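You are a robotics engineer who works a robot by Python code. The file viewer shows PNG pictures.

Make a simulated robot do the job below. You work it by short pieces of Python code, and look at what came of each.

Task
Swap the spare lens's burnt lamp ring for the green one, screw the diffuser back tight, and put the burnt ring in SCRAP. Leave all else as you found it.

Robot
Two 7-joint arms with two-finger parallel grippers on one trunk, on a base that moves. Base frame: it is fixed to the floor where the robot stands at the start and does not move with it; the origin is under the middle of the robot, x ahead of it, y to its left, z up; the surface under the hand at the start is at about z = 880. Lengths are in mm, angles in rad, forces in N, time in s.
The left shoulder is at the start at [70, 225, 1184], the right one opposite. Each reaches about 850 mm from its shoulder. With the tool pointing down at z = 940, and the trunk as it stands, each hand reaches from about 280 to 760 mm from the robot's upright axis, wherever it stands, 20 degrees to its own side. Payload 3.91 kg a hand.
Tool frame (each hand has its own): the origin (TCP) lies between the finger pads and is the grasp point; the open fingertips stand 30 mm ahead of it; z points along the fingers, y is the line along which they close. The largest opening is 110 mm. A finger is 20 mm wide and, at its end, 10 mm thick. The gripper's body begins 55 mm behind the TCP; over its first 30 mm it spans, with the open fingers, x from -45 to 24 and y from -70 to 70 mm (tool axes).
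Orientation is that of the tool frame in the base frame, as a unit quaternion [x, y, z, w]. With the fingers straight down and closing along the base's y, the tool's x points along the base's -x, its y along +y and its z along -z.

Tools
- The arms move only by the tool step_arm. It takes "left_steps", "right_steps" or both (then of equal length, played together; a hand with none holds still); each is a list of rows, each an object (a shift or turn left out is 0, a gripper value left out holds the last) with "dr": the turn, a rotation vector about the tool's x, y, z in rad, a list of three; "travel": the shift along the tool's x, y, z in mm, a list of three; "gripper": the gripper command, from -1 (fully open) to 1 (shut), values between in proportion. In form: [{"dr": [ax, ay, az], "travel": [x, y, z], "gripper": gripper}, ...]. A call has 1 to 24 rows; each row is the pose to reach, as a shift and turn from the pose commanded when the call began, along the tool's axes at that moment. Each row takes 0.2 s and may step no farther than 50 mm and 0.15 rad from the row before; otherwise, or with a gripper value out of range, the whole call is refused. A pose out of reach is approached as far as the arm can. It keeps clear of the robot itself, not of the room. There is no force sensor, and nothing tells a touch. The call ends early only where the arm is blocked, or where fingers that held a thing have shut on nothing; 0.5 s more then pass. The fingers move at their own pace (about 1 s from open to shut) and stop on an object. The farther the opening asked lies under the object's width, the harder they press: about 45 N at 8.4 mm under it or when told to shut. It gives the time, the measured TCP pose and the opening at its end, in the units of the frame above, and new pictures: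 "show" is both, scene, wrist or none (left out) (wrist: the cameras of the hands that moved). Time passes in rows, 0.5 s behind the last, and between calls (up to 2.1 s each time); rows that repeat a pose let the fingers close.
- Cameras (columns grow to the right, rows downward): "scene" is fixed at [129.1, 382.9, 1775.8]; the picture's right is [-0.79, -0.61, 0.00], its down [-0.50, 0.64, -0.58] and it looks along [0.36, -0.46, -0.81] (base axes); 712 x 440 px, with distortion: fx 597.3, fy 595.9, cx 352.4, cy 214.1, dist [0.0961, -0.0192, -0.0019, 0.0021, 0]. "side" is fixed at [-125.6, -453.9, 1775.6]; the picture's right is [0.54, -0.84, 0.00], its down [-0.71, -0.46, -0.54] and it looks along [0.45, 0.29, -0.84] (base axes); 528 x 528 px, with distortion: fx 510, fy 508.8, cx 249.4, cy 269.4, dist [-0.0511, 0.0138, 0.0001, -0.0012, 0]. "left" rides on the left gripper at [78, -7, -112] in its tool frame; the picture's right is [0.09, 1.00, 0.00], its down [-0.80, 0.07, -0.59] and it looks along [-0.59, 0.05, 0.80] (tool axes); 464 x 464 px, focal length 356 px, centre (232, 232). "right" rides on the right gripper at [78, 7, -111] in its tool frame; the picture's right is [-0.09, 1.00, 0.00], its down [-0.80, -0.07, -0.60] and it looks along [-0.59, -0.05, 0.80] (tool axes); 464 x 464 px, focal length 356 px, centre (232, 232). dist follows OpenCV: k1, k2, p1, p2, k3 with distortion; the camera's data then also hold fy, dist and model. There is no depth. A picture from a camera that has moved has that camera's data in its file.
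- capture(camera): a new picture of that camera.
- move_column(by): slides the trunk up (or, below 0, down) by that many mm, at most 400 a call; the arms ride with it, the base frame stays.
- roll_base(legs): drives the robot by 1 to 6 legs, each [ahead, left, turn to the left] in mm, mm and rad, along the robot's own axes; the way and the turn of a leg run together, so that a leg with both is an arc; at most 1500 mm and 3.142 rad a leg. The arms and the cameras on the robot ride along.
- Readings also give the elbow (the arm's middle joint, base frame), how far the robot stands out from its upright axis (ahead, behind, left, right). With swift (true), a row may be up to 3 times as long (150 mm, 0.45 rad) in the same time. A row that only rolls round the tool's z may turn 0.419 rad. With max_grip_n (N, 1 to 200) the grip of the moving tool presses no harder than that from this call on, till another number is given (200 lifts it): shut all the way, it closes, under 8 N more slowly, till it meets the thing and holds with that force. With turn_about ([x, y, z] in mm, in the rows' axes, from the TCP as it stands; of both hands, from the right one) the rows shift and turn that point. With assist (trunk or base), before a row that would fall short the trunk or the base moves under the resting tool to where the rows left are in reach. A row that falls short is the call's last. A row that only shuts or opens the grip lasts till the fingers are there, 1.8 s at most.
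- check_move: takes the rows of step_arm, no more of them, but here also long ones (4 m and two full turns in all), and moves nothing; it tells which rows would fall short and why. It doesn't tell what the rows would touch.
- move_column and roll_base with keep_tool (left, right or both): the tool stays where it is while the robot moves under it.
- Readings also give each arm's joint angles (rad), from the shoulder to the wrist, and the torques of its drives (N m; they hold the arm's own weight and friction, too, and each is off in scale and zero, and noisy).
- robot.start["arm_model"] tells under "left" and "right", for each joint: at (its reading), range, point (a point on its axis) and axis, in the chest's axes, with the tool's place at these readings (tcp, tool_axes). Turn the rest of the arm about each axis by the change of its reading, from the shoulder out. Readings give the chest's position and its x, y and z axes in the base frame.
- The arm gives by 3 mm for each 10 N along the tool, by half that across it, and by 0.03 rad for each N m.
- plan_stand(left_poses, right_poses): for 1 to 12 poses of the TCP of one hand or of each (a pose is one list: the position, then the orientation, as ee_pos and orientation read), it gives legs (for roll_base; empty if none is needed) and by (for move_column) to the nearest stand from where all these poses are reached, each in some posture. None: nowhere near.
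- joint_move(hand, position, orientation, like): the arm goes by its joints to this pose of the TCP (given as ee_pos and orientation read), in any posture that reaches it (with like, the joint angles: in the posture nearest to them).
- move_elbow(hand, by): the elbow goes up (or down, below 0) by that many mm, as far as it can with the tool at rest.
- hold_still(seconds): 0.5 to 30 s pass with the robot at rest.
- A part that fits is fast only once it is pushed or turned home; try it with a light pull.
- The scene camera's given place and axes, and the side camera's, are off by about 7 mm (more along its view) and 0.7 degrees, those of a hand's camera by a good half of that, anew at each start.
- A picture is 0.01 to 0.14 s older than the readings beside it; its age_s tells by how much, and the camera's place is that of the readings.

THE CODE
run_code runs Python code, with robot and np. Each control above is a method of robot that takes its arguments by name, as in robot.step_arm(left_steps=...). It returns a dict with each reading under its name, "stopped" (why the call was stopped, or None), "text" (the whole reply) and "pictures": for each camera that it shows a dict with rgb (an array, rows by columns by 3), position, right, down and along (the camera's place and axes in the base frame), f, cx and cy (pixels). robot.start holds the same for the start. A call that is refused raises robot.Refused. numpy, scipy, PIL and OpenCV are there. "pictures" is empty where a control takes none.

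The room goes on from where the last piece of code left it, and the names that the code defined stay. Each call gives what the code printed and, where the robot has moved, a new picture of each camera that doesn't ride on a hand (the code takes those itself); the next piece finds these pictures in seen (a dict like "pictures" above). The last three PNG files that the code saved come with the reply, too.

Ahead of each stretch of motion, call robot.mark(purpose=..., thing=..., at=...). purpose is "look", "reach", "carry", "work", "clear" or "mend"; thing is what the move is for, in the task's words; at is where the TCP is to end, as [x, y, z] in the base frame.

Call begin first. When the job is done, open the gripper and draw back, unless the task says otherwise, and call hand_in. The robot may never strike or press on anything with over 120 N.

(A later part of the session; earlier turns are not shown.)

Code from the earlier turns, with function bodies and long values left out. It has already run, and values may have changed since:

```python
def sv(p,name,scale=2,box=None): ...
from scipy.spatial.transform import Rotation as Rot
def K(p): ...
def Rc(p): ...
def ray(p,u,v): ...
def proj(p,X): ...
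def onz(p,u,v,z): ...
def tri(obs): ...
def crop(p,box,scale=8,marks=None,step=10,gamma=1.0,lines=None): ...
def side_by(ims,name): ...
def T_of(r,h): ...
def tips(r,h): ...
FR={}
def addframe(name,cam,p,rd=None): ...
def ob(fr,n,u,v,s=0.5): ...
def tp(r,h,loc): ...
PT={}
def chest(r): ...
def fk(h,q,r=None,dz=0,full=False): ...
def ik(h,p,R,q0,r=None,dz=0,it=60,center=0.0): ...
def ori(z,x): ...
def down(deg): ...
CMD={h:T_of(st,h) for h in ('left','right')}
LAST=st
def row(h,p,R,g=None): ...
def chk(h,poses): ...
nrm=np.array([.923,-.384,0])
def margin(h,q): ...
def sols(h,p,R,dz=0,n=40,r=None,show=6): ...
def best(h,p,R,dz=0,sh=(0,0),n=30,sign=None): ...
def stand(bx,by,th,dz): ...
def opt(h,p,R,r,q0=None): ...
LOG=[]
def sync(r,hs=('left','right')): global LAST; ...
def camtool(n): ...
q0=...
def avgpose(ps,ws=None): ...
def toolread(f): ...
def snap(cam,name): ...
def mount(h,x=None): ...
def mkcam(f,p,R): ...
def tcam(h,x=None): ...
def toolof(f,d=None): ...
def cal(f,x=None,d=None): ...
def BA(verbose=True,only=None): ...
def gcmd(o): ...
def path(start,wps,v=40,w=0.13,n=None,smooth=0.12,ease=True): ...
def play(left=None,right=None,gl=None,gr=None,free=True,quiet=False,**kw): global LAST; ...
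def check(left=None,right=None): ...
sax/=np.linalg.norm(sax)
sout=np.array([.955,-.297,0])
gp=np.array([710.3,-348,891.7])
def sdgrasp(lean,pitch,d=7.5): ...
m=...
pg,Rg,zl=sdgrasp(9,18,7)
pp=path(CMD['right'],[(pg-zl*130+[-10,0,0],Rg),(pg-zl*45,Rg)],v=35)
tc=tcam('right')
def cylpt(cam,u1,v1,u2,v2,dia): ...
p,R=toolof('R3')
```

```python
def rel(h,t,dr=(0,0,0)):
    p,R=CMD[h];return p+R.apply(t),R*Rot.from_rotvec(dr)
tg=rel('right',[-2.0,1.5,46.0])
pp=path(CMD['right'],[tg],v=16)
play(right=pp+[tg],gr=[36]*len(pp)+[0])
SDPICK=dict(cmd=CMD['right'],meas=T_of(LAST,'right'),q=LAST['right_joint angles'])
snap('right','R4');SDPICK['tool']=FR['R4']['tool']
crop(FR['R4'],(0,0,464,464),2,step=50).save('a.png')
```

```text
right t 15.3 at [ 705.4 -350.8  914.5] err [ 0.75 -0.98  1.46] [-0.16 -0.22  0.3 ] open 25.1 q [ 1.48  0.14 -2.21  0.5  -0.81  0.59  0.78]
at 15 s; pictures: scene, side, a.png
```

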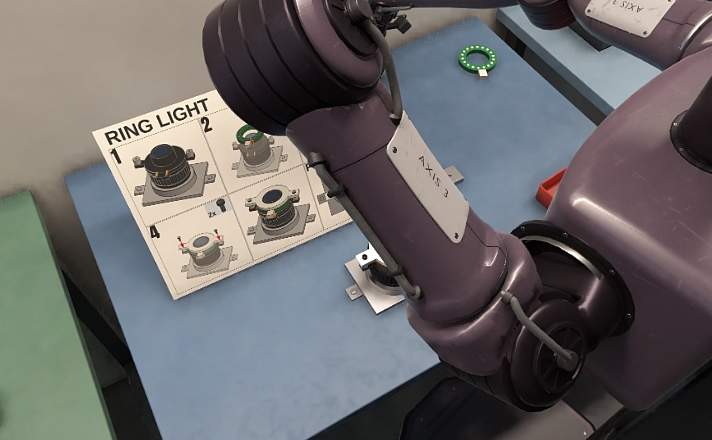

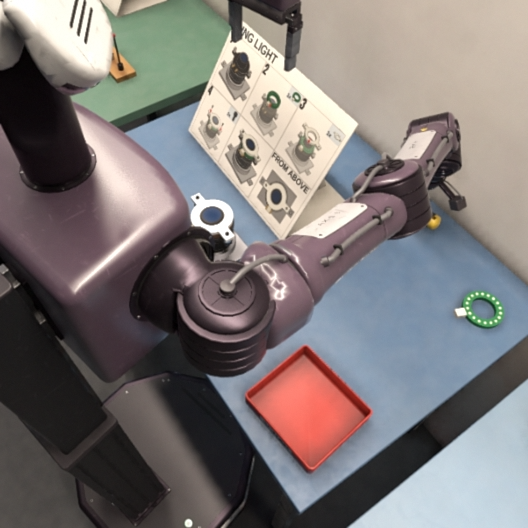

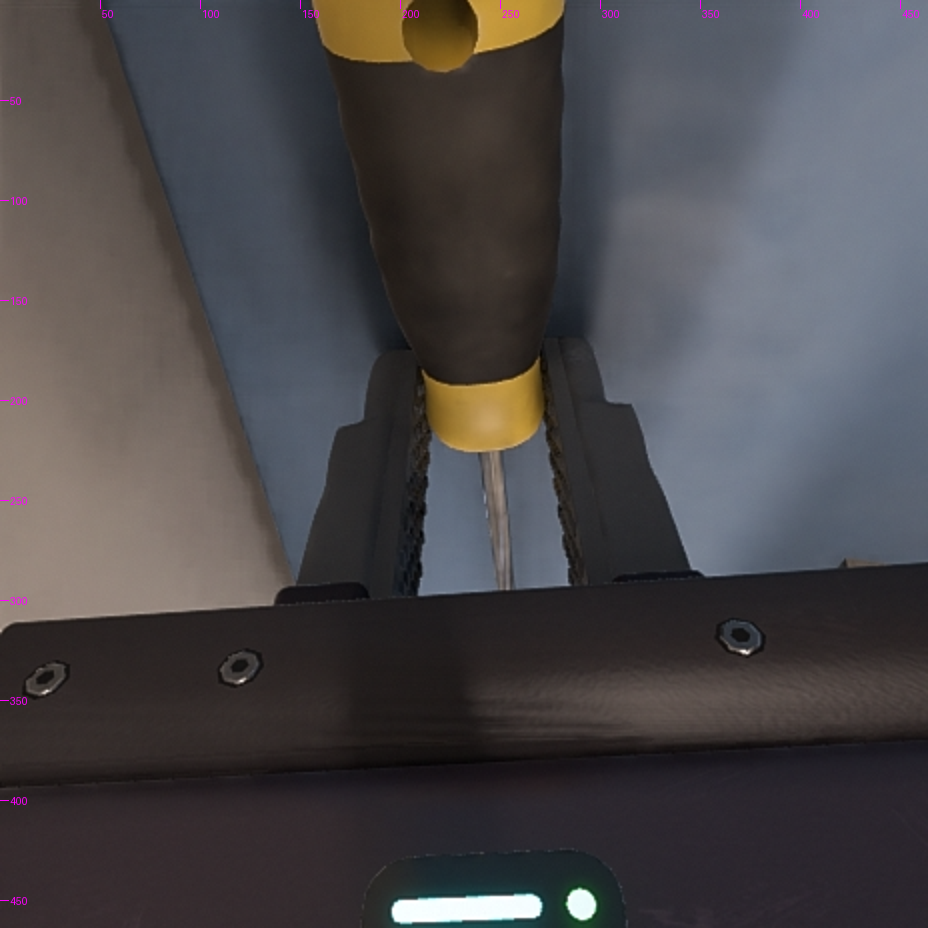

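```python
robot.mark(purpose='carry',thing='screwdriver',at=[390,-232,1137])
p0,Rp=CMD['right']
pp=path(CMD['right'],[(p0+[-12,-12,55],Rp),([620,-430,1040],Rot.from_euler('z',.3)*Rp)],v=28)
if check(right=pp): play(right=pp)
snap('right','R5');side_by([crop(FR['R4'],(120,0,360,320),2,step=50),crop(FR['R5'],(120,0,360,320),2,step=50)],'a.png')
SD_R=dict(c=np.array([-.4,0,23.5]),a=np.array([-np.cos(np.radians(18.3)),0,np.sin(np.radians(18.3))]))
def handR(c,psi):
    h=np.array([np.cos(np.radians(psi)),np.sin(np.radians(psi)),0]);b=np.arcsin(SD_R['a'][2])
    R=ori(h*np.cos(b)+[0,0,-np.sin(b)],[0,0,1]);return np.array(c,float)-R.apply(SD_R['c']),R
HC=np.array([395,-195,1130.]);HR=handR(HC,90)
q0=np.array(LAST['right_joint angles']);m,q1=opt('right',*HR,LAST,[.72,1.03,-.88,1.88,-.84,1.03,-2.43]);print(m,q1)
for t in np.linspace(0,1,8):
    pos,RR=fk('right',q0+(q1-q0)*t,LAST);print(pos.round(),RR[:,2],(pos+RR@(SD_R['c']+114*SD_R['a'])).round(),(pos+RR@(SD_R['c']-95*SD_R['a'])).round())
print(opt('left',HC+[0,0,60],down(0),LAST),opt('left',HC+[0,0,150],down(0),LAST))
```

```text
check: every row is in reach
right t 16.6 at [ 666.2 -387.2  993.6] err [ 46.2  42.8 -46.4] [ -0.33  -0.24 -11.13] open 0.0 q [ 1.74  0.43 -2.17  0.96 -0.9   0.51  0.7 ]
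STOPPED stopped in row 5 (right hand): the held thing left the tool; the commanded pose is now the measured one
clock: 16.6
left_ee_pos: [546.4, -54.7, 1281.6]
left_orientation: [0.084, 0.996, 0.0, 0.0]
left_opening: 109.8
left_joint angles: [2.492, 0.239, -2.145, 1.433, -1.466, 0.908, 2.543]
left_joint torques: [11.61, 0.17, 5.38, -4.54, -0.21, -0.05, -0.01]
left_elbow: [335.5, 167.9, 1523.1]
right_ee_pos: [666.2, -387.2, 993.6]
right_orientation: [-0.64, 0.755, 0.014, 0.142]
right_opening: 0.0
right_joint angles: [1.737, 0.431, -2.169, 0.965, -0.902, 0.513, 0.702]
right_joint torques: [20.86, -1.0, 5.61, -3.71, 0.42, 0.16, -0.06]
right_elbow: [323.5, -454.4, 1329.6]
right joints allow a turn about the tool's z of: [2.793, -4.014]
trunk travel left (down, up): [-789.0, 151.0]
robot x, y, heading: [37.6, -67.5, -0.169]
stands out: [722.0, 265.0, 355.0, 415.0]
chest position: [40.6, -69.9, 1293.7]
chest axes: [[0.986, -0.1665, -0.0045], [0.1665, 0.986, 0.0014], [0.0042, -0.0021, 1.0]]
stopped in row 5 (right hand): the held thing left the tool; the commanded pose is now the measured one
Traceback (most recent call last):
  File "code24", line 5, in <module>
    if check(right=pp): play(right=pp)
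                        ~~~~^^^^^^^^^^
  File "code19", line 44, in play
    print('STOPPED',r['stopped']);print(r['text']);raise RuntimeError('move fell short')
                                                   ^^^^^^^^^^^^^^^^^^^^^^^^^^^^^^^^^^^^^
RuntimeError: move fell short
at 17 s; pictures: scene, side
```

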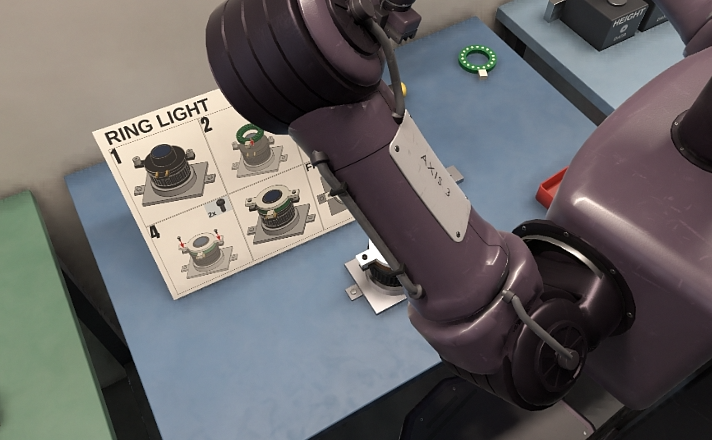

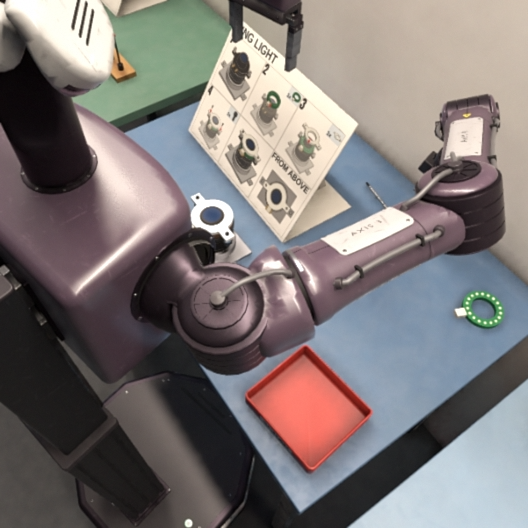

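```python
sync(LAST,['right'])
snap('right','R5');snap('side','D5');snap('scene','S5');snap('left','L5')
crop(FR['R5'],(0,0,464,464),2,step=50).save('a.png');crop(FR['L5'],(0,0,464,464),2,step=50).save('b.png')
side_by([crop(FR['D5'],(355,170,405,220),10),crop(FR['S5'],(385,70,425,110),10)],'c.png')
```

```text
at 17 s; pictures: a.png, b.png, c.png
```

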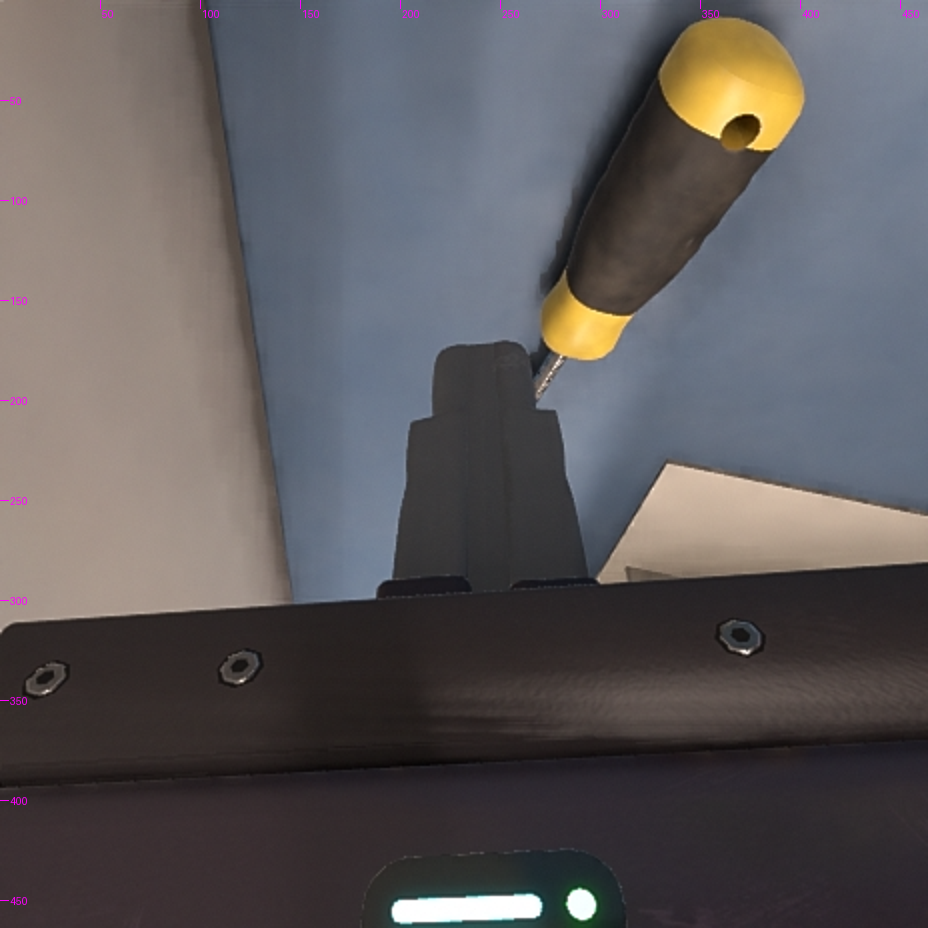

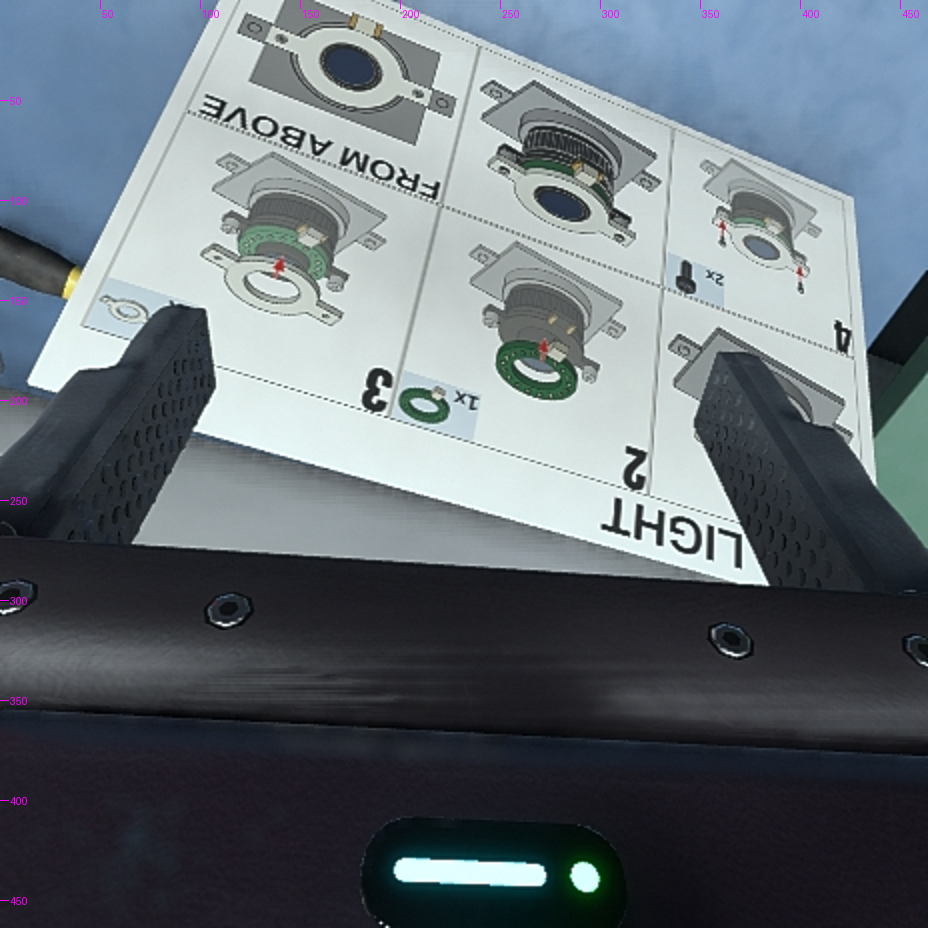

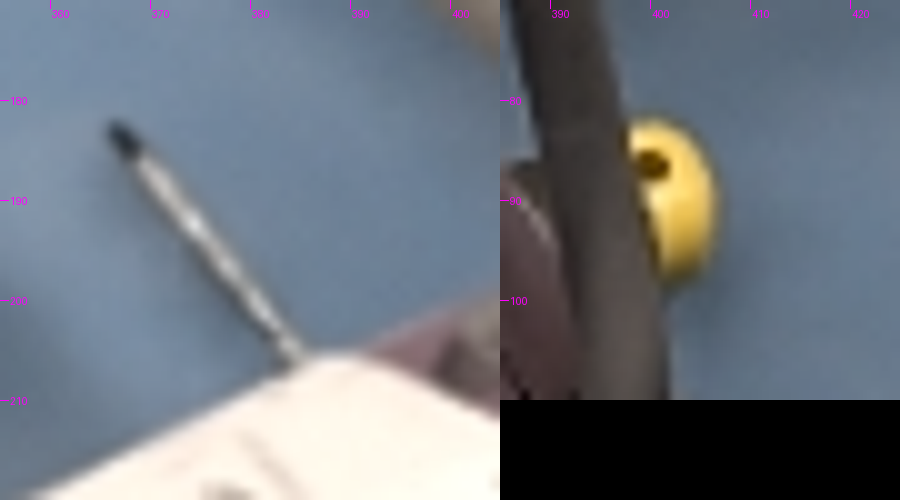

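```python
g=cal('R5')
print('hole',tri([(g,370.2,66),(cal('S5'),400.2,86.5)]))
tip=onz(cal('D5'),366,182.3,882);cap=cylpt(g,331,31,401.5,55,33);col=cylpt(g,271.3,156,311,170,26)
print(tip,cap,col,onz(g,365.5,42.5,895.5),onz(g,291,163,891))
print('R4 tool',cylpt(tc,156,3,283,-4,33),cylpt(tc,212.5,204,272,200,26))
crop(FR['R5'],(250,0,420,210),5).save('a.png')
```

```text
hole (array([ 613.33, -398.8 ,  909.2 ]), [0.43, 0.43])
[ 722.61 -243.38  882.  ] [ 615.19 -407.17  904.21] [ 658.47 -342.63  902.08] [ 614.52 -403.44  895.5 ] [ 660.24 -333.63  891.  ]
R4 tool [73.52 -0.83  3.37] [-2.5  -0.19 25.07]
at 17 s; pictures: a.png
```

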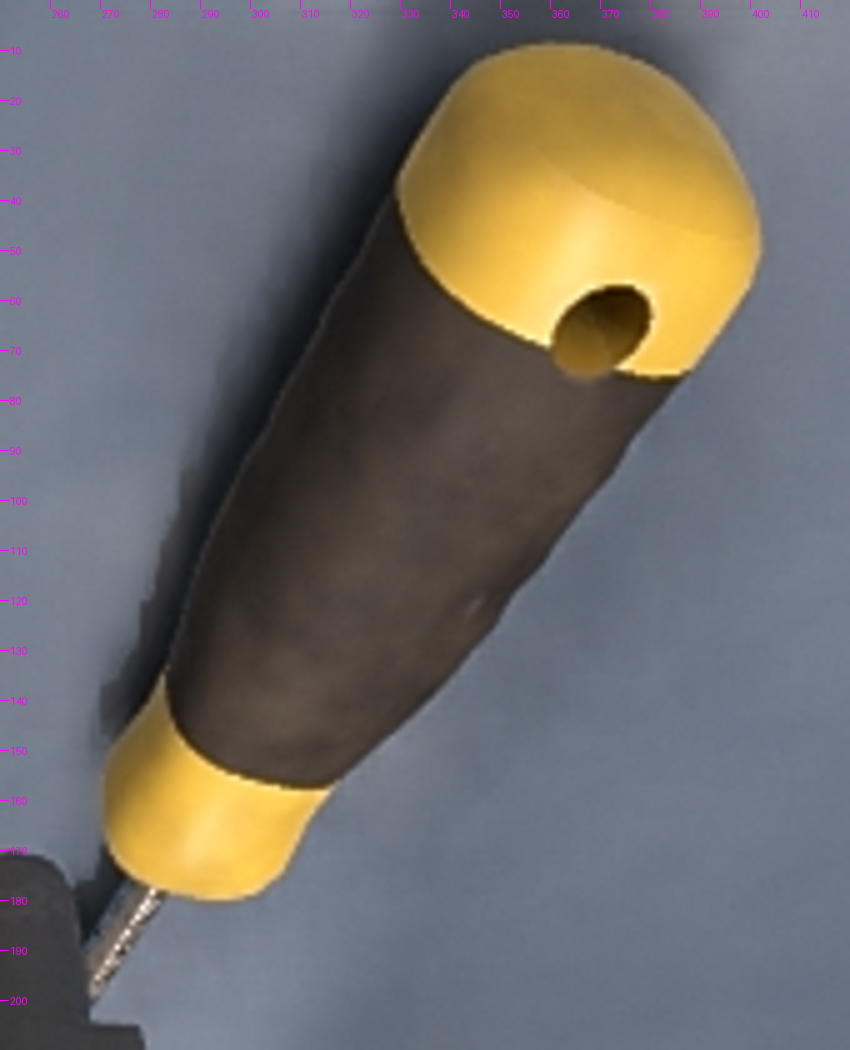

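```python
SDHOME=dict(tip=PT['sdtip'].copy(),ax=sax.copy(),out=sout.copy())
sax=np.array([.559,.827,-.065]);sax/=np.linalg.norm(sax);sout=np.array([.8285,-.56,0]);gp=np.array([640.4,-365,892.6])
for lean,pitch in [(0,10),(0,15),(0,18),(3,15)]:
    pg,Rg,zl=sdgrasp(lean,pitch,12);print(lean,pitch)
    pp=path(CMD['right'],[(pg-zl*45,Rg),(pg,Rg)],v=35);check(right=pp)
    m,q=opt('right',pg,Rg,LAST);pts=fk('right',q,LAST,0,True)[2]
    print('  %.2f'%m,q,pts[3].round(),pts[4].round(),min(np.linalg.norm(pts[3]+(pts[4]-pts[3])*t-PT['cTR']) for t in np.linspace(0,1,20)).round())
pg,Rg,zl=sdgrasp(0,15,12)
robot.mark(purpose='mend',thing='screwdriver',at=pg.tolist())
pp=path(CMD['right'],[(pg-zl*42,Rg)],v=25,w=.11)
if check(right=pp+[(pg,Rg)]):
    play(right=pp,gr=52);snap('right','R6');g=cal('R6')
    crop(FR['R6'],(0,0,464,464),2,step=50,marks=proj(g,[gp,tip,gp-sax*45,gp+sax*38])).save('a.png')
```

```text
0 10
check: every row is in reach
  0.43 [ 1.54  0.26 -2.13  0.75 -1.03  0.44  1.06] [ 348. -410. 1273.] [ 609. -362. 1169.] 134.0
0 15
check: every row is in reach
  0.50 [ 1.53  0.35 -2.07  0.85 -0.97  0.4   1.06] [ 336. -436. 1272.] [ 597. -384. 1167.] 155.0
0 18
check: every row is in reach
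  0.53 [ 1.52  0.4  -2.03  0.89 -0.93  0.39  1.05] [ 329. -449. 1270.] [ 589. -396. 1165.] 168.0
3 15
check: every row is in reach
  0.52 [ 1.54  0.4  -2.05  0.93 -0.95  0.31  1.08] [ 331. -447. 1275.] [ 587. -382. 1167.] 154.0
check: every row is in reach
right t 19.2 at [ 633.7 -374.1  952.5] err [-0.13  0.62  1.06] [ 0.17 -0.07 -0.08] open 51.9 q [ 1.64  0.44 -2.05  1.   -1.02  0.39  1.09]
at 19 s; pictures: scene, side, a.png
```

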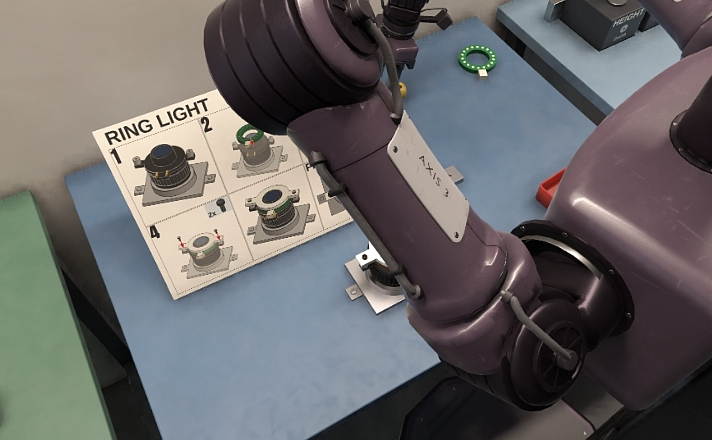

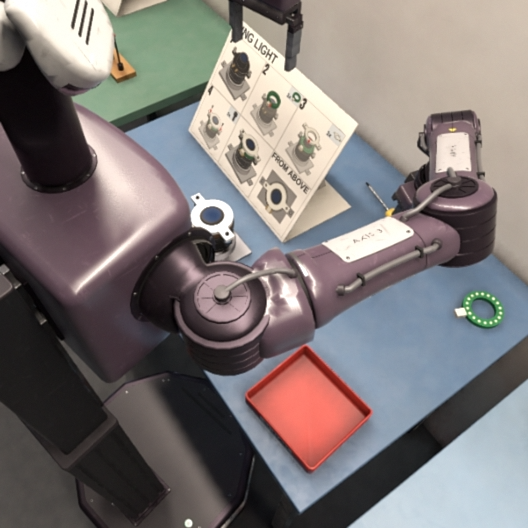

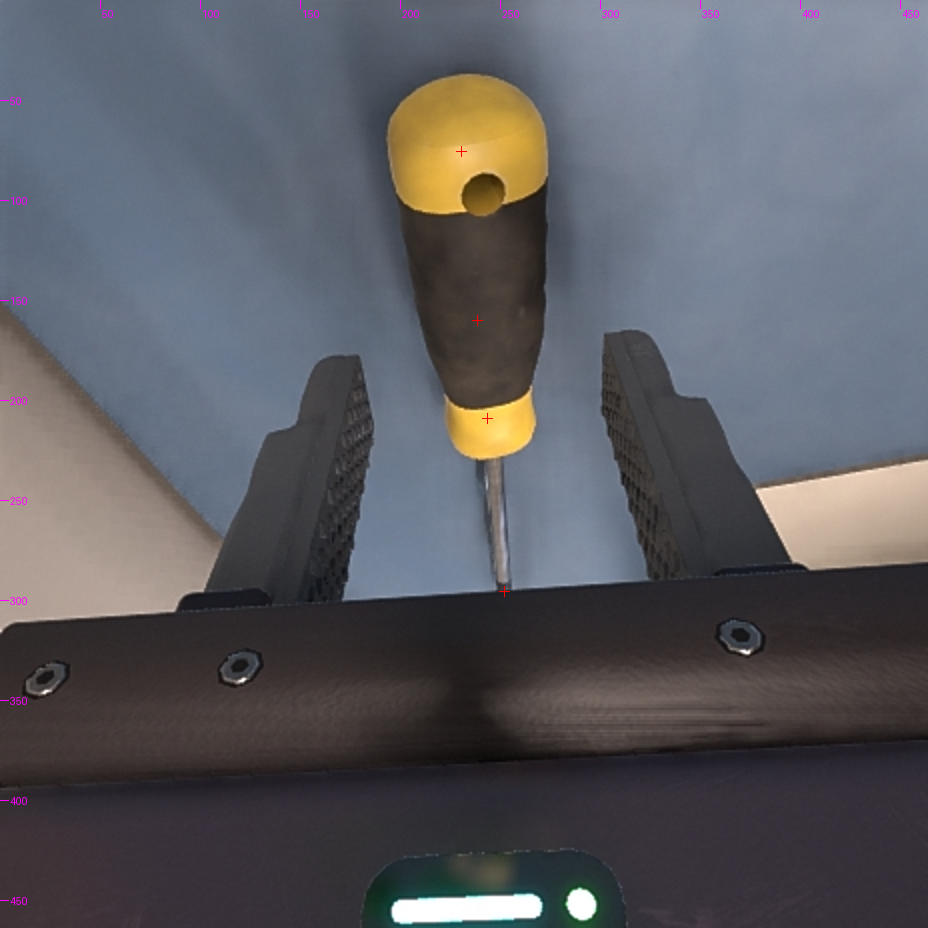

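```python
print(cylpt(tc,194,76,274,71,33),cylpt(tc,224,213,268,210,26),tri([(cal('R6'),241.5,97.5),(cal('R5'),370.2,66),(cal('S5'),400.2,86.5)]))
p,R=toolof('R6');print(R.inv().apply(gp-p))
tg=rel('right',[0,0.8,43.0])
pp=path(CMD['right'],[tg],v=16)
play(right=pp+[tg],gr=[44]*len(pp)+[0])
SDPICK=dict(cmd=CMD['right'],q=LAST['right_joint angles'])
snap('right','R7');SDPICK['tool']=FR['R7']['tool']
robot.mark(purpose='carry',thing='screwdriver',at=[395,-212,1165])
p0,Rp=CMD['right']
pp=path(CMD['right'],[(p0+[-3,-4,30],Rp),(p0+[-25,-22,75],Rot.from_euler('z',.2)*Rp)],v=14)
if check(right=pp): play(right=pp)
snap('right','R8');side_by([crop(FR['R7'],(120,0,360,320),3,step=50),crop(FR['R8'],(120,0,360,320),3,step=50)],'a.png')
```

```text
[44.85  0.47 49.54] [-36.03   0.4   68.37] (array([ 613.35, -398.44,  909.57]), [0.6, 0.49, 0.64])
[ 0.93 -0.87 60.4 ]
right t 21.7 at [ 639.7 -366.4  913.3] err [1.82 0.91 4.03] [0.31 0.13 0.05] open 32.2 q [ 1.54  0.38 -2.06  0.89 -0.97  0.39  1.07]
check: every row is in reach
right t 23.9 at [ 613.2 -388.6  985. ] err [0.32 0.71 0.73] [ 0.16  0.07 -0.01] open 32.2 q [ 1.73  0.52 -2.09  1.11 -1.06  0.44  0.9 ]
at 24 s; pictures: scene, side, a.png
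```

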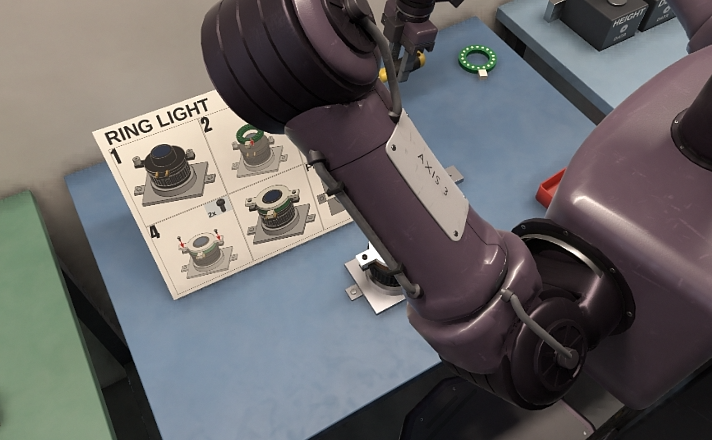

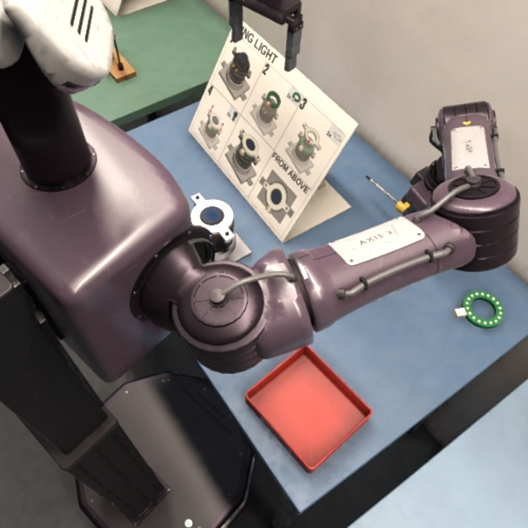

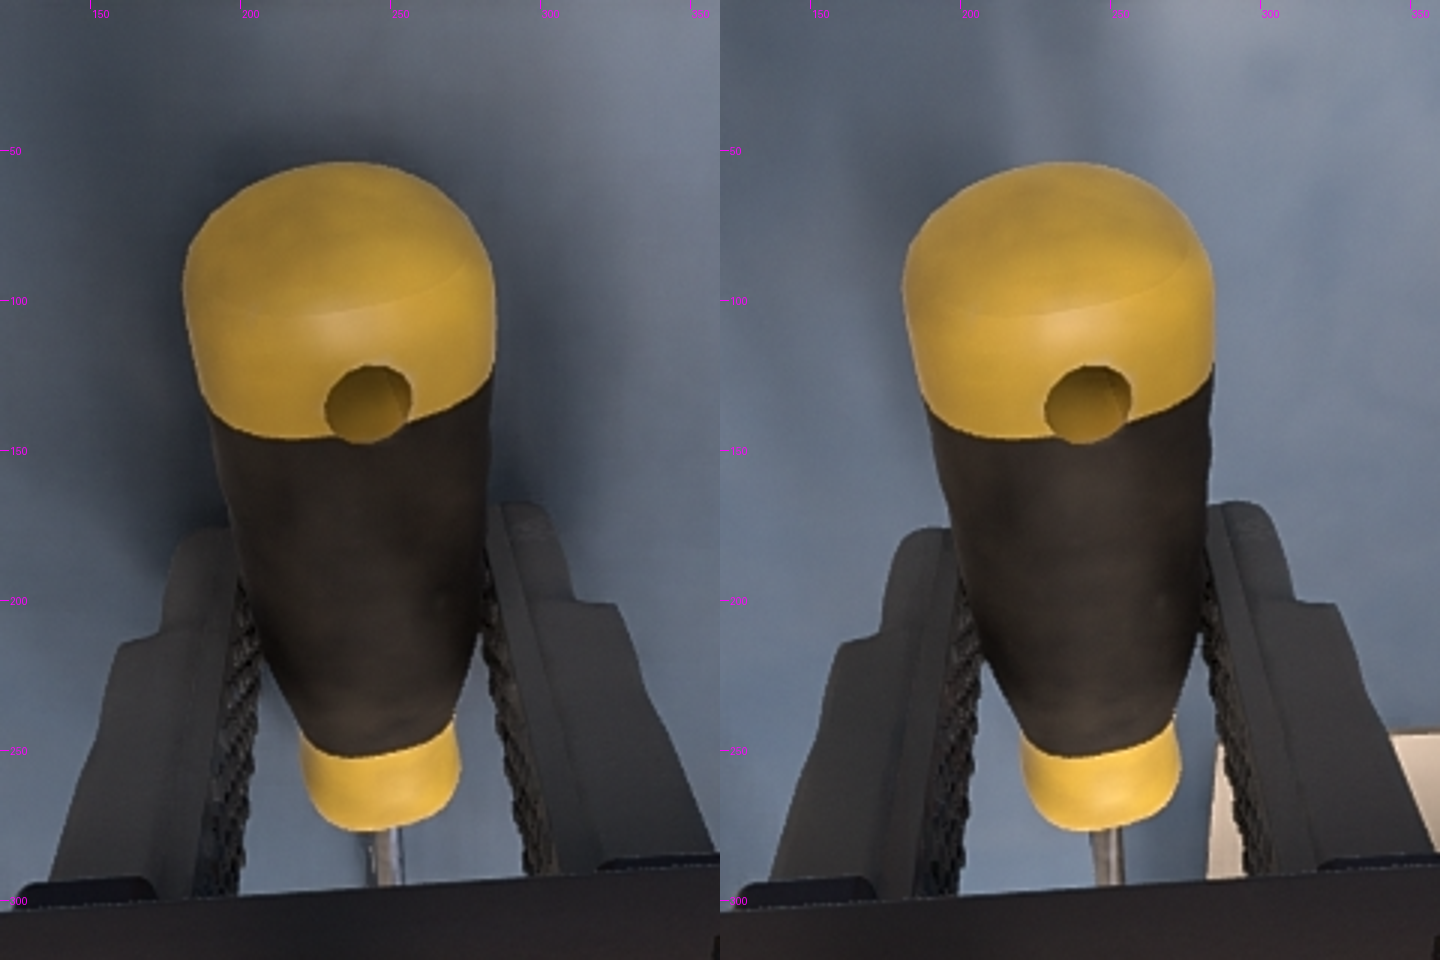

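```python
b=np.radians(14.5);SD_R=dict(c=np.array([0,0,21.]),a=np.array([-np.cos(b),0,np.sin(b)]))
def handR(c,psi):
    h=np.array([np.cos(np.radians(psi)),np.sin(np.radians(psi)),0]);b=np.arcsin(SD_R['a'][2])
    R=ori(h*np.cos(b)+[0,0,-np.sin(b)],[0,0,1]);return np.array(c,float)-R.apply(SD_R['c']),R
HC=np.array([385,-190,1150.]);HR=handR(HC,90)
q0=np.array(LAST['right_joint angles']);m,q1=opt('right',*HR,LAST,[.72,1.03,-.88,1.88,-.84,1.03,-2.43]);print(m,q1)
wps=[]
for t in np.linspace(0,1,9)[1:]:
    pos,RR=fk('right',q0+(q1-q0)*t,LAST);R=Rot.from_matrix(RR)
    pos2=CMD['right'][0]*(1-t)**2+2*t*(1-t)*np.array([460,-430,1130])+t*t*HR[0]
    wps.append((pos2,R));tp_=pos2+RR@(SD_R['c']+147*SD_R['a'])
    print(pos.round(),pos2.round(),RR[:,2],tp_.round(),(tp_@[.384,.923,0]).round(),(pos2+RR@(SD_R['c']-61*SD_R['a'])).round())
wps[-1]=HR
ppR=path(CMD['right'],wps,v=35,w=.145,smooth=.05);print(len(ppR))
ppL=path(CMD['left'],[([440,-110,1285],down(85)),(HC+[0,0,125],down(0))],v=35,w=.145);print(len(ppL))
print(opt('left',HC+[0,0,40],down(0),LAST),opt('left',HC+[0,0,125],down(0),LAST))
check(right=ppR);check(left=ppL)
```

```text
0.3835786919083856 [ 0.41  1.02 -0.34  2.13 -1.08  0.68 -2.3 ]
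[ 568. -303.  963.] [ 576. -395. 1019.] [-0.01  0.42 -0.91] [ 566. -242. 1026.] -6.0 [ 580. -447.  989.]
[ 531. -238.  969.] [ 541. -393. 1050.] [-0.08  0.61 -0.79] [ 470. -262. 1085.] -61.0 [ 568. -430. 1012.]
[ 501. -195.  994.] [ 509. -383. 1077.] [-0.11  0.75 -0.65] [ 392. -291. 1114.] -118.0 [ 555. -399. 1042.]
[ 477. -175. 1029.] [ 479. -365. 1100.] [-0.1   0.85 -0.51] [ 336. -310. 1108.] -157.0 [ 536. -362. 1082.]
[ 456. -173. 1067.] [ 452. -338. 1119.] [-0.08  0.92 -0.39] [ 308. -307. 1077.] -165.0 [ 510. -324. 1125.]
[ 435. -182. 1101.] [ 427. -304. 1135.] [-0.05  0.95 -0.31] [ 310. -281. 1038.] -140.0 [ 474. -285. 1166.]
[ 412. -197. 1131.] [ 405. -261. 1147.] [-0.02  0.97 -0.26] [ 339. -240. 1010.] -91.0 [ 432. -241. 1196.]
[ 385. -210. 1155.] [ 385. -210. 1155.] [-0.    0.97 -0.25] [ 385. -190. 1003.] -28.0 [ 385. -190. 1211.]
28
22
(np.float64(0.43988221166713), array([ 2.45,  0.04, -1.91,  1.82, -1.03,  0.78,  0.45])) (np.float64(0.34465346096481375), array([ 2.62,  0.04, -1.89,  1.69, -1.12,  1.01,  0.32]))
check: right hand would fall short: row 22, 23, 24 (row 22: joint 5, 7 at its end (1 is at the shoulder); short by 6.0 mm and 0.977 rad; another posture of the arm reaches the last pose; with assist the robot looks for a place from which the rows are in reach)
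check: every row is in reach
at 24 s; pictures: scene, side
```

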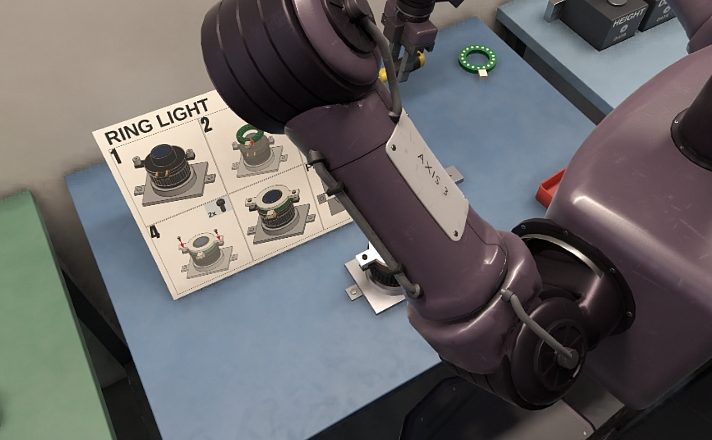

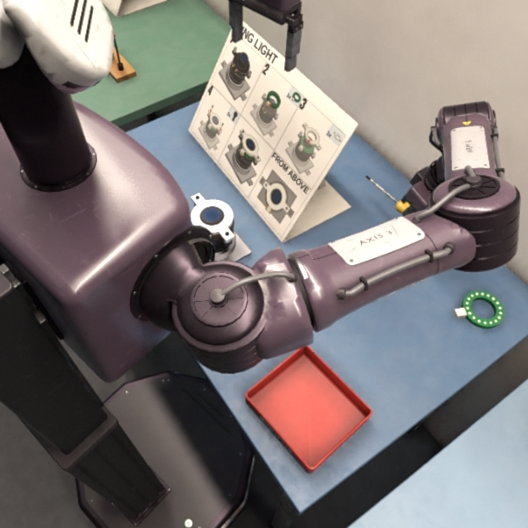

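```python
def qcheck(left=None,right=None):
    args={}
    for h,p in(('left',left),('right',right)):
        if p:
            idx=np.unique(np.round(np.linspace(0,len(p)-1,min(24,len(p)))).astype(int));args[h+'_steps']=[row(h,*p[i]) for i in idx]
    return robot.check_move(**args)['text']
def jpath(h,target,ctrl,qseed,n=8,v=35,w=.145):
    q0=np.array(LAST[h+'_joint angles']);m,q1=opt(h,*target,LAST,qseed);wps=[]
    for t in np.linspace(0,1,n+1)[1:]:
        pos,RR=fk(h,q0+(q1-q0)*t,LAST)
        wps.append((CMD[h][0]*(1-t)**2+2*t*(1-t)*np.array(ctrl)+t*t*target[0],Rot.from_matrix(RR)))
    wps[-1]=target
    return path(CMD[h],wps,v=v,w=w,smooth=.05),q1,m
for HC in [np.array([385,-190,1150.]),np.array([430,-200,1130.])]:
 for psi in (45,60,75,90):
  for ctrl in ([460,-430,1130],[470,-300,1050]):
    HR=handR(HC,psi);pp,q1,m=jpath('right',HR,ctrl,[.4,1.0,-.3,2.1,-1,.7,-2.3])
    print(HC,psi,ctrl,len(pp),'%.2f'%m,q1,qcheck(right=pp)[:150])
```

```text
[ 385. -190. 1150.] 45 [460, -430, 1130] 31 -0.13 [-0.18  0.    0.43  2.64 -1.59 -0.25 -2.2 ] right hand would fall short: row 23, 24 (row 23: joint 4 at its end (1 is at the shoulder); short by 25.0 mm and 0.227 rad; the last pose is in reach 
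[ 385. -190. 1150.] 45 [470, -300, 1050] 31 -0.13 [-0.18  0.    0.43  2.64 -1.59 -0.25 -2.2 ] right hand would fall short: row 23, 24 (row 23: joint 4 at its end (1 is at the shoulder); short by 19.0 mm and 0.227 rad; the last pose is in reach 
[ 385. -190. 1150.] 60 [460, -430, 1130] 29 0.03 [-0.09  0.39  0.33  2.48 -1.43  0.05 -2.18] right hand would fall short: row 24 (row 24: joint 4 at its end (1 is at the shoulder); short by 6.0 mm and 0.052 rad; another posture of the arm reac
[ 385. -190. 1150.] 60 [470, -300, 1050] 29 0.03 [-0.09  0.39  0.33  2.48 -1.43  0.05 -2.18] right hand would fall short: row 24 (row 24: joint 4 at its end (1 is at the shoulder); short by 5.0 mm and 0.035 rad; another posture of the arm reac
[ 385. -190. 1150.] 75 [460, -430, 1130] 28 0.21 [ 0.05  0.73  0.11  2.31 -1.26  0.36 -2.23] right hand would fall short: row 23 (row 23: joint 3, 4 at its end (1 is at the shoulder); short by 15.0 mm and 5.48 rad; another posture of the arm r
[ 385. -190. 1150.] 75 [470, -300, 1050] 28 0.21 [ 0.05  0.73  0.11  2.31 -1.26  0.36 -2.23] right hand would fall short: row 23 (row 23: joint 3, 4 at its end (1 is at the shoulder); short by 12.0 mm and 5.48 rad; another posture of the arm r
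[ 385. -190. 1150.] 90 [460, -430, 1130] 28 0.38 [ 0.41  1.02 -0.34  2.13 -1.08  0.68 -2.3 ] right hand would fall short: row 22, 23, 24 (row 22: joint 5, 7 at its end (1 is at the shoulder); short by 6.0 mm and 0.977 rad; another posture of t
[ 385. -190. 1150.] 90 [470, -300, 1050] 28 0.38 [ 0.41  1.02 -0.34  2.13 -1.08  0.68 -2.3 ] right hand would fall short: row 22, 23, 24 (row 22: joint 5, 7 at its end (1 is at the shoulder); short by 6.0 mm and 0.995 rad; another posture of t
[ 430. -200. 1130.] 45 [460, -430, 1130] 29 0.05 [-0.14  0.13  0.31  2.46 -1.41 -0.29 -2.3 ] every row is in reach
[ 430. -200. 1130.] 45 [470, -300, 1050] 29 0.05 [-0.14  0.13  0.31  2.46 -1.41 -0.29 -2.3 ] every row is in reach
[ 430. -200. 1130.] 60 [460, -430, 1130] 28 0.21 [-0.03  0.53  0.17  2.3  -1.26  0.06 -2.26] every row is in reach
[ 430. -200. 1130.] 60 [470, -300, 1050] 28 0.21 [-0.03  0.53  0.17  2.3  -1.26  0.06 -2.26] every row is in reach
[ 430. -200. 1130.] 75 [460, -430, 1130] 28 0.38 [ 0.2   0.87 -0.14  2.13 -1.08  0.41 -2.29] right hand would fall short: row 23, 24 (row 23: joint 4 at its end (1 is at the shoulder); short by 11.0 mm and 4.852 rad; another posture of the arm
[ 430. -200. 1130.] 75 [470, -300, 1050] 28 0.38 [ 0.2   0.87 -0.14  2.13 -1.08  0.41 -2.29] right hand would fall short: row 23, 24 (row 23: joint 5, 7 at its end (1 is at the shoulder); short by 3.0 mm and 1.012 rad; another posture of the a
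[ 430. -200. 1130.] 90 [460, -430, 1130] 28 0.56 [ 0.75  1.08 -0.78  1.95 -0.9   0.76 -2.33] right hand would fall short: row 22, 23, 24 (row 22: joint 5, 7 at its end (1 is at the shoulder); short by 5.0 mm and 0.82 rad; another posture of th
[ 430. -200. 1130.] 90 [470, -300, 1050] 28 0.56 [ 0.75  1.08 -0.78  1.95 -0.9   0.76 -2.33] right hand would fall short: row 22, 23, 24 (row 22: joint 5, 7 at its end (1 is at the shoulder); short by 4.0 mm and 0.838 rad; another posture of t
at 24 s; pictures: scene, side
```

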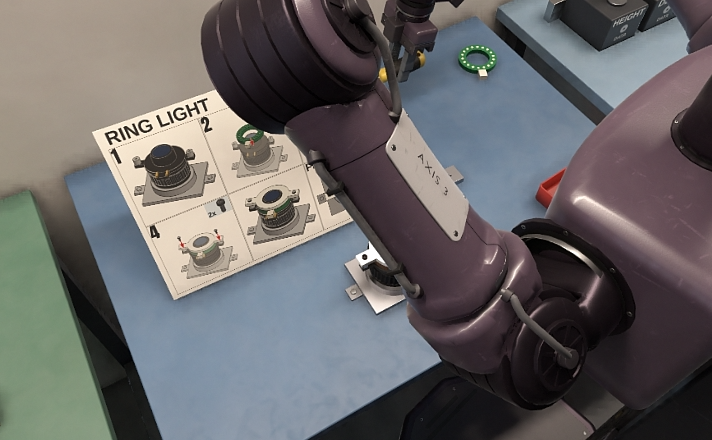

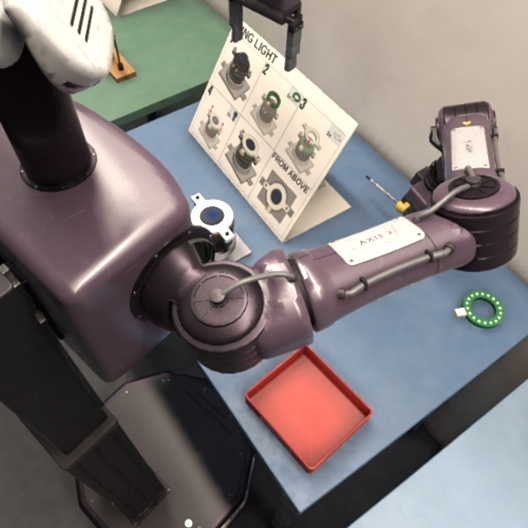

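```python
def sim(h,pp,every=3,center=0.0,q=None):
    q=np.array(LAST[h+'_joint angles']) if q is None else q
    for i,(p,R) in enumerate(pp):
        q,e,er=ik(h,p,R,q,LAST,center=center)
        if i%every==0 or i==len(pp)-1:print('  ',i,p.round(),q,'elb',fk(h,q,LAST,0,True)[2][3].round(),'%.1f %.2f'%(e,er))
    return q
HC=np.array([430,-200,1130.])
for psi in (60,90):
    HR=handR(HC,psi);pp,q1,m=jpath('right',HR,[460,-430,1130],[.4,1.0,-.3,2.1,-1,.7,-2.3]);print(psi);sim('right',pp)
print(opt('left',HC+[0,0,40],down(-30),LAST))
```

```text
60
   0 [ 609. -390.  988.] [ 1.73  0.52 -2.11  1.1  -1.05  0.49  0.83] elb [ 310. -478. 1329.] 0.0 0.00
   3 [ 582. -394. 1013.] [ 1.8   0.6  -2.17  1.14 -1.03  0.72  0.44] elb [ 293. -495. 1344.] 0.0 0.00
   6 [ 555. -394. 1038.] [ 1.87  0.66 -2.26  1.19 -0.98  0.95  0.05] elb [ 277. -510. 1356.] 0.0 0.00
   9 [ 529. -389. 1061.] [ 1.92  0.75 -2.32  1.27 -0.88  1.13 -0.28] elb [ 255. -527. 1363.] 0.0 0.00
   12 [ 504. -378. 1082.] [ 1.95  0.87 -2.32  1.39 -0.74  1.22 -0.55] elb [ 224. -550. 1360.] 0.0 0.00
   15 [ 481. -359. 1100.] [ 1.94  1.04 -2.27  1.55 -0.56  1.21 -0.77] elb [ 183. -575. 1344.] 0.0 0.00
   18 [ 461. -332. 1115.] [ 1.9   1.22 -2.22  1.75 -0.35  1.1  -0.99] elb [ 137. -592. 1324.] 0.0 0.00
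   21 [ 443. -297. 1126.] [ 1.9   1.36 -2.23  1.97 -0.18  0.89 -1.27] elb [  97. -599. 1310.] 0.0 0.00
   24 [ 429. -254. 1133.] [ 1.9   1.45 -2.26  2.2  -0.1   0.57 -1.63] elb [  72. -601. 1301.] 0.0 0.00
   27 [ 420. -218. 1135.] [ 1.88  1.45 -2.29  2.36 -0.03  0.27 -1.93] elb [  71. -601. 1299.] 0.0 0.00
90
   0 [ 608. -390.  989.] [ 1.73  0.53 -2.1   1.11 -1.05  0.48  0.83] elb [ 308. -480. 1330.] 0.0 0.00
   3 [ 578. -395. 1017.] [ 1.81  0.66 -2.15  1.21 -1.01  0.67  0.47] elb [ 281. -508. 1345.] 0.0 0.00
   6 [ 549. -394. 1044.] [ 1.89  0.76 -2.2   1.3  -0.95  0.85  0.09] elb [ 254. -530. 1356.] 0.0 0.00
   9 [ 522. -387. 1068.] [ 1.95  0.86 -2.25  1.4  -0.87  0.99 -0.24] elb [ 227. -548. 1361.] 0.0 0.00
   12 [ 499. -373. 1088.] [ 1.99  0.97 -2.28  1.51 -0.75  1.07 -0.55] elb [ 199. -564. 1359.] 0.0 0.00
   15 [ 478. -352. 1105.] [ 2.01  1.07 -2.28  1.63 -0.61  1.1  -0.82] elb [ 173. -577. 1352.] 0.0 0.00
   18 [ 461. -326. 1118.] [ 2.01  1.15 -2.29  1.75 -0.45  1.09 -1.09] elb [ 153. -585. 1343.] 0.0 0.00
   21 [ 447. -293. 1127.] [ 1.99  1.19 -2.29  1.86 -0.28  1.04 -1.37] elb [ 143. -589. 1336.] 0.0 0.00
   24 [ 436. -254. 1133.] [ 1.97  1.18 -2.31  1.95 -0.12  0.96 -1.68] elb [ 146. -589. 1334.] 0.0 0.00
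   27 [ 430. -220. 1135.] [ 1.95  1.14 -2.32  2.   -0.01  0.88 -1.93] elb [ 158. -585. 1335.] 0.0 0.00
(np.float64(0.3918539762843314), array([ 2.35, -0.01, -1.97,  1.67, -1.07,  0.74, -0.22]))
at 24 s; pictures: none, as the robot has not moved
```

```python
def rows(h,pp,gs=None):
    o=[];prev=np.zeros(3)
    for i,(p,R) in enumerate(pp):
        d=row(h,p,R,None if gs is None or gs[i] is None else gcmd(gs[i]));v=np.array(d['dr']);n=np.linalg.norm(v)
        if n>1e-6:v=min([v*(1+2*np.pi*k/n) for k in(-2,-1,0,1)],key=lambda c:np.linalg.norm(c-prev))
        prev=v;d['dr']=[0.0 if abs(x)<1e-9 else float(x) for x in v];d['travel']=[0.0 if abs(x)<1e-9 else x for x in d['travel']];o.append(d)
    return o
def qcheck(left=None,right=None):
    args={};H={h:p for h,p in(('left',left),('right',right)) if p};n=max(len(p) for p in H.values())
    for h,p in H.items():
        p=p+[p[-1]]*(n-len(p));idx=np.unique(np.round(np.linspace(0,n-1,min(24,n))).astype(int));args[h+'_steps']=rows(h,[p[i] for i in idx])
    return robot.check_move(**args)['text']
def check(left=None,right=None):
    t=qcheck(left,right);print('check:',t);return 'short' not in t
def play(left=None,right=None,gl=None,gr=None,free=True,quiet=False,tol=12,**kw):
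    global LAST
    H={h:list(p) for h,p in(('left',left),('right',right)) if p};G={'left':gl,'right':gr};n=max(len(p) for p in H.values())
    for h in H:
        H[h]=H[h]+[H[h][-1]]*(n-len(H[h]));G[h]=G[h]+[G[h][-1]]*(n-len(G[h])) if isinstance(G[h],list) else [G[h]]*n
    nch=int(np.ceil(n/24));sz=int(np.ceil(n/nch))
    for a in range(0,n,sz):
        r=robot.step_arm(**{h+'_steps':rows(h,H[h][a:a+sz],G[h][a:a+sz]) for h in H},**kw);LAST=r
        bad=False
        for h in H:
            CMD[h]=H[h][min(a+sz,n)-1];m=T_of(r,h);e=m[0]-CMD[h][0];er=np.degrees((m[1]*CMD[h][1].inv()).as_rotvec())
            LOG.append((h,CMD[h],m,r,free))
            if not quiet or r['stopped']:print(h,'t',r['clock'],'at',m[0],'err',e,er,'open',r[h+'_opening'],'q',np.array(r[h+'_joint angles']),'tq',np.array(r[h+'_joint torques']))
            if r['stopped'] or np.linalg.norm(e)>tol or np.linalg.norm(er)>8:bad=True
        if bad:
            print('STOPPED',r['stopped']);print(r['text']);raise RuntimeError('move fell short')
    return r
HC=np.array([425,-190,1130.]);HR=handR(HC,85)
ppR,q1,m=jpath('right',HR,[470,-420,1130],[1.95,1.14,-2.32,2,0,.88,-1.93])
ppR=ppR if len(ppR)<=24 else jpath('right',HR,[460,-430,1130],[.4,1.0,-.3,2.1,-1,.7,-2.3])[0]
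for p,R in ppR[::3]:
    t_=p+R.apply(SD_R['c']+147*SD_R['a']);print(p.round(),t_.round(),'n',(t_@nrm).round(),'t',(t_@[.384,.923,0]).round())
ppL=path(CMD['left'],[([470,-110,1280],down(85)),(HC+[0,0,120],down(-5))],n=len(ppR));print(len(ppR))
if check(left=ppL,right=ppR):
    robot.mark(purpose='carry',thing='screwdriver',at=HR[0].tolist())
    play(left=ppL,right=ppR,gl=56)
    snap('left','L9');snap('right','R9');crop(FR['L9'],(0,0,464,464),2,step=50).save('a.png');crop(FR['R9'],(0,0,464,464),2,step=50).save('b.png')
```

```text
[ 608. -390.  989.] [ 658. -247.  964.] n 703.0 t 25.0
[ 579. -394. 1016.] [ 576. -241. 1018.] n 624.0 t -1.0
[ 550. -394. 1043.] [ 492. -253. 1068.] n 552.0 t -45.0
[ 523. -386. 1066.] [ 420. -277. 1098.] n 494.0 t -94.0
[ 499. -372. 1087.] [ 365. -297. 1101.] n 451.0 t -134.0
[ 477. -350. 1104.] [ 333. -304. 1080.] n 424.0 t -152.0
[ 458. -322. 1117.] [ 327. -291. 1045.] n 413.0 t -143.0
[ 443. -287. 1127.] [ 346. -263. 1010.] n 420.0 t -110.0
[ 431. -245. 1133.] [ 386. -224.  987.] n 443.0 t -58.0
[ 423. -210. 1135.] [ 425. -190.  983.] n 465.0 t -12.0
28
check: every row is in reach
left t 27.8 at [ 467.  -112.3 1277.8] err [-3.61  0.7  -0.1 ] [ 0.09  0.08 -0.06] open 56.1 q [ 2.68  0.17 -2.15  1.7  -1.1   1.03  1.49] tq [ 9.45  2.99  4.47 -4.78 -0.27 -0.15  0.01]
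right t 27.8 at [ 490.1 -365.1 1093.8] err [-0.92  0.43  0.67] [ 0.37  0.19 -0.37] open 31.7 q [ 1.95  1.02 -2.21  1.55 -0.75  1.1  -0.64] tq [15.59 -3.62  8.51 -2.06  0.8   0.77  0.05]
left t 31.6 at [ 423.3 -188.8 1251. ] err [-1.7  1.2  1. ] [0.24 0.22 0.19] open 56.1 q [ 2.69 -0.02 -2.12  1.69 -0.81  1.05  0.32] tq [ 7.81  5.53  3.97 -5.6  -0.15 -0.05 -0.04]
right t 31.6 at [ 423.2 -210.1 1138.4] err [-0.03  0.15  3.14] [0.35 0.06 0.13] open 31.7 q [ 1.84  1.23 -2.17  2.11 -0.1   0.75 -1.95] tq [11.57 -1.75  8.37  0.77  1.85  0.41  0.02]
at 32 s; pictures: scene, side, a.png, b.png
```

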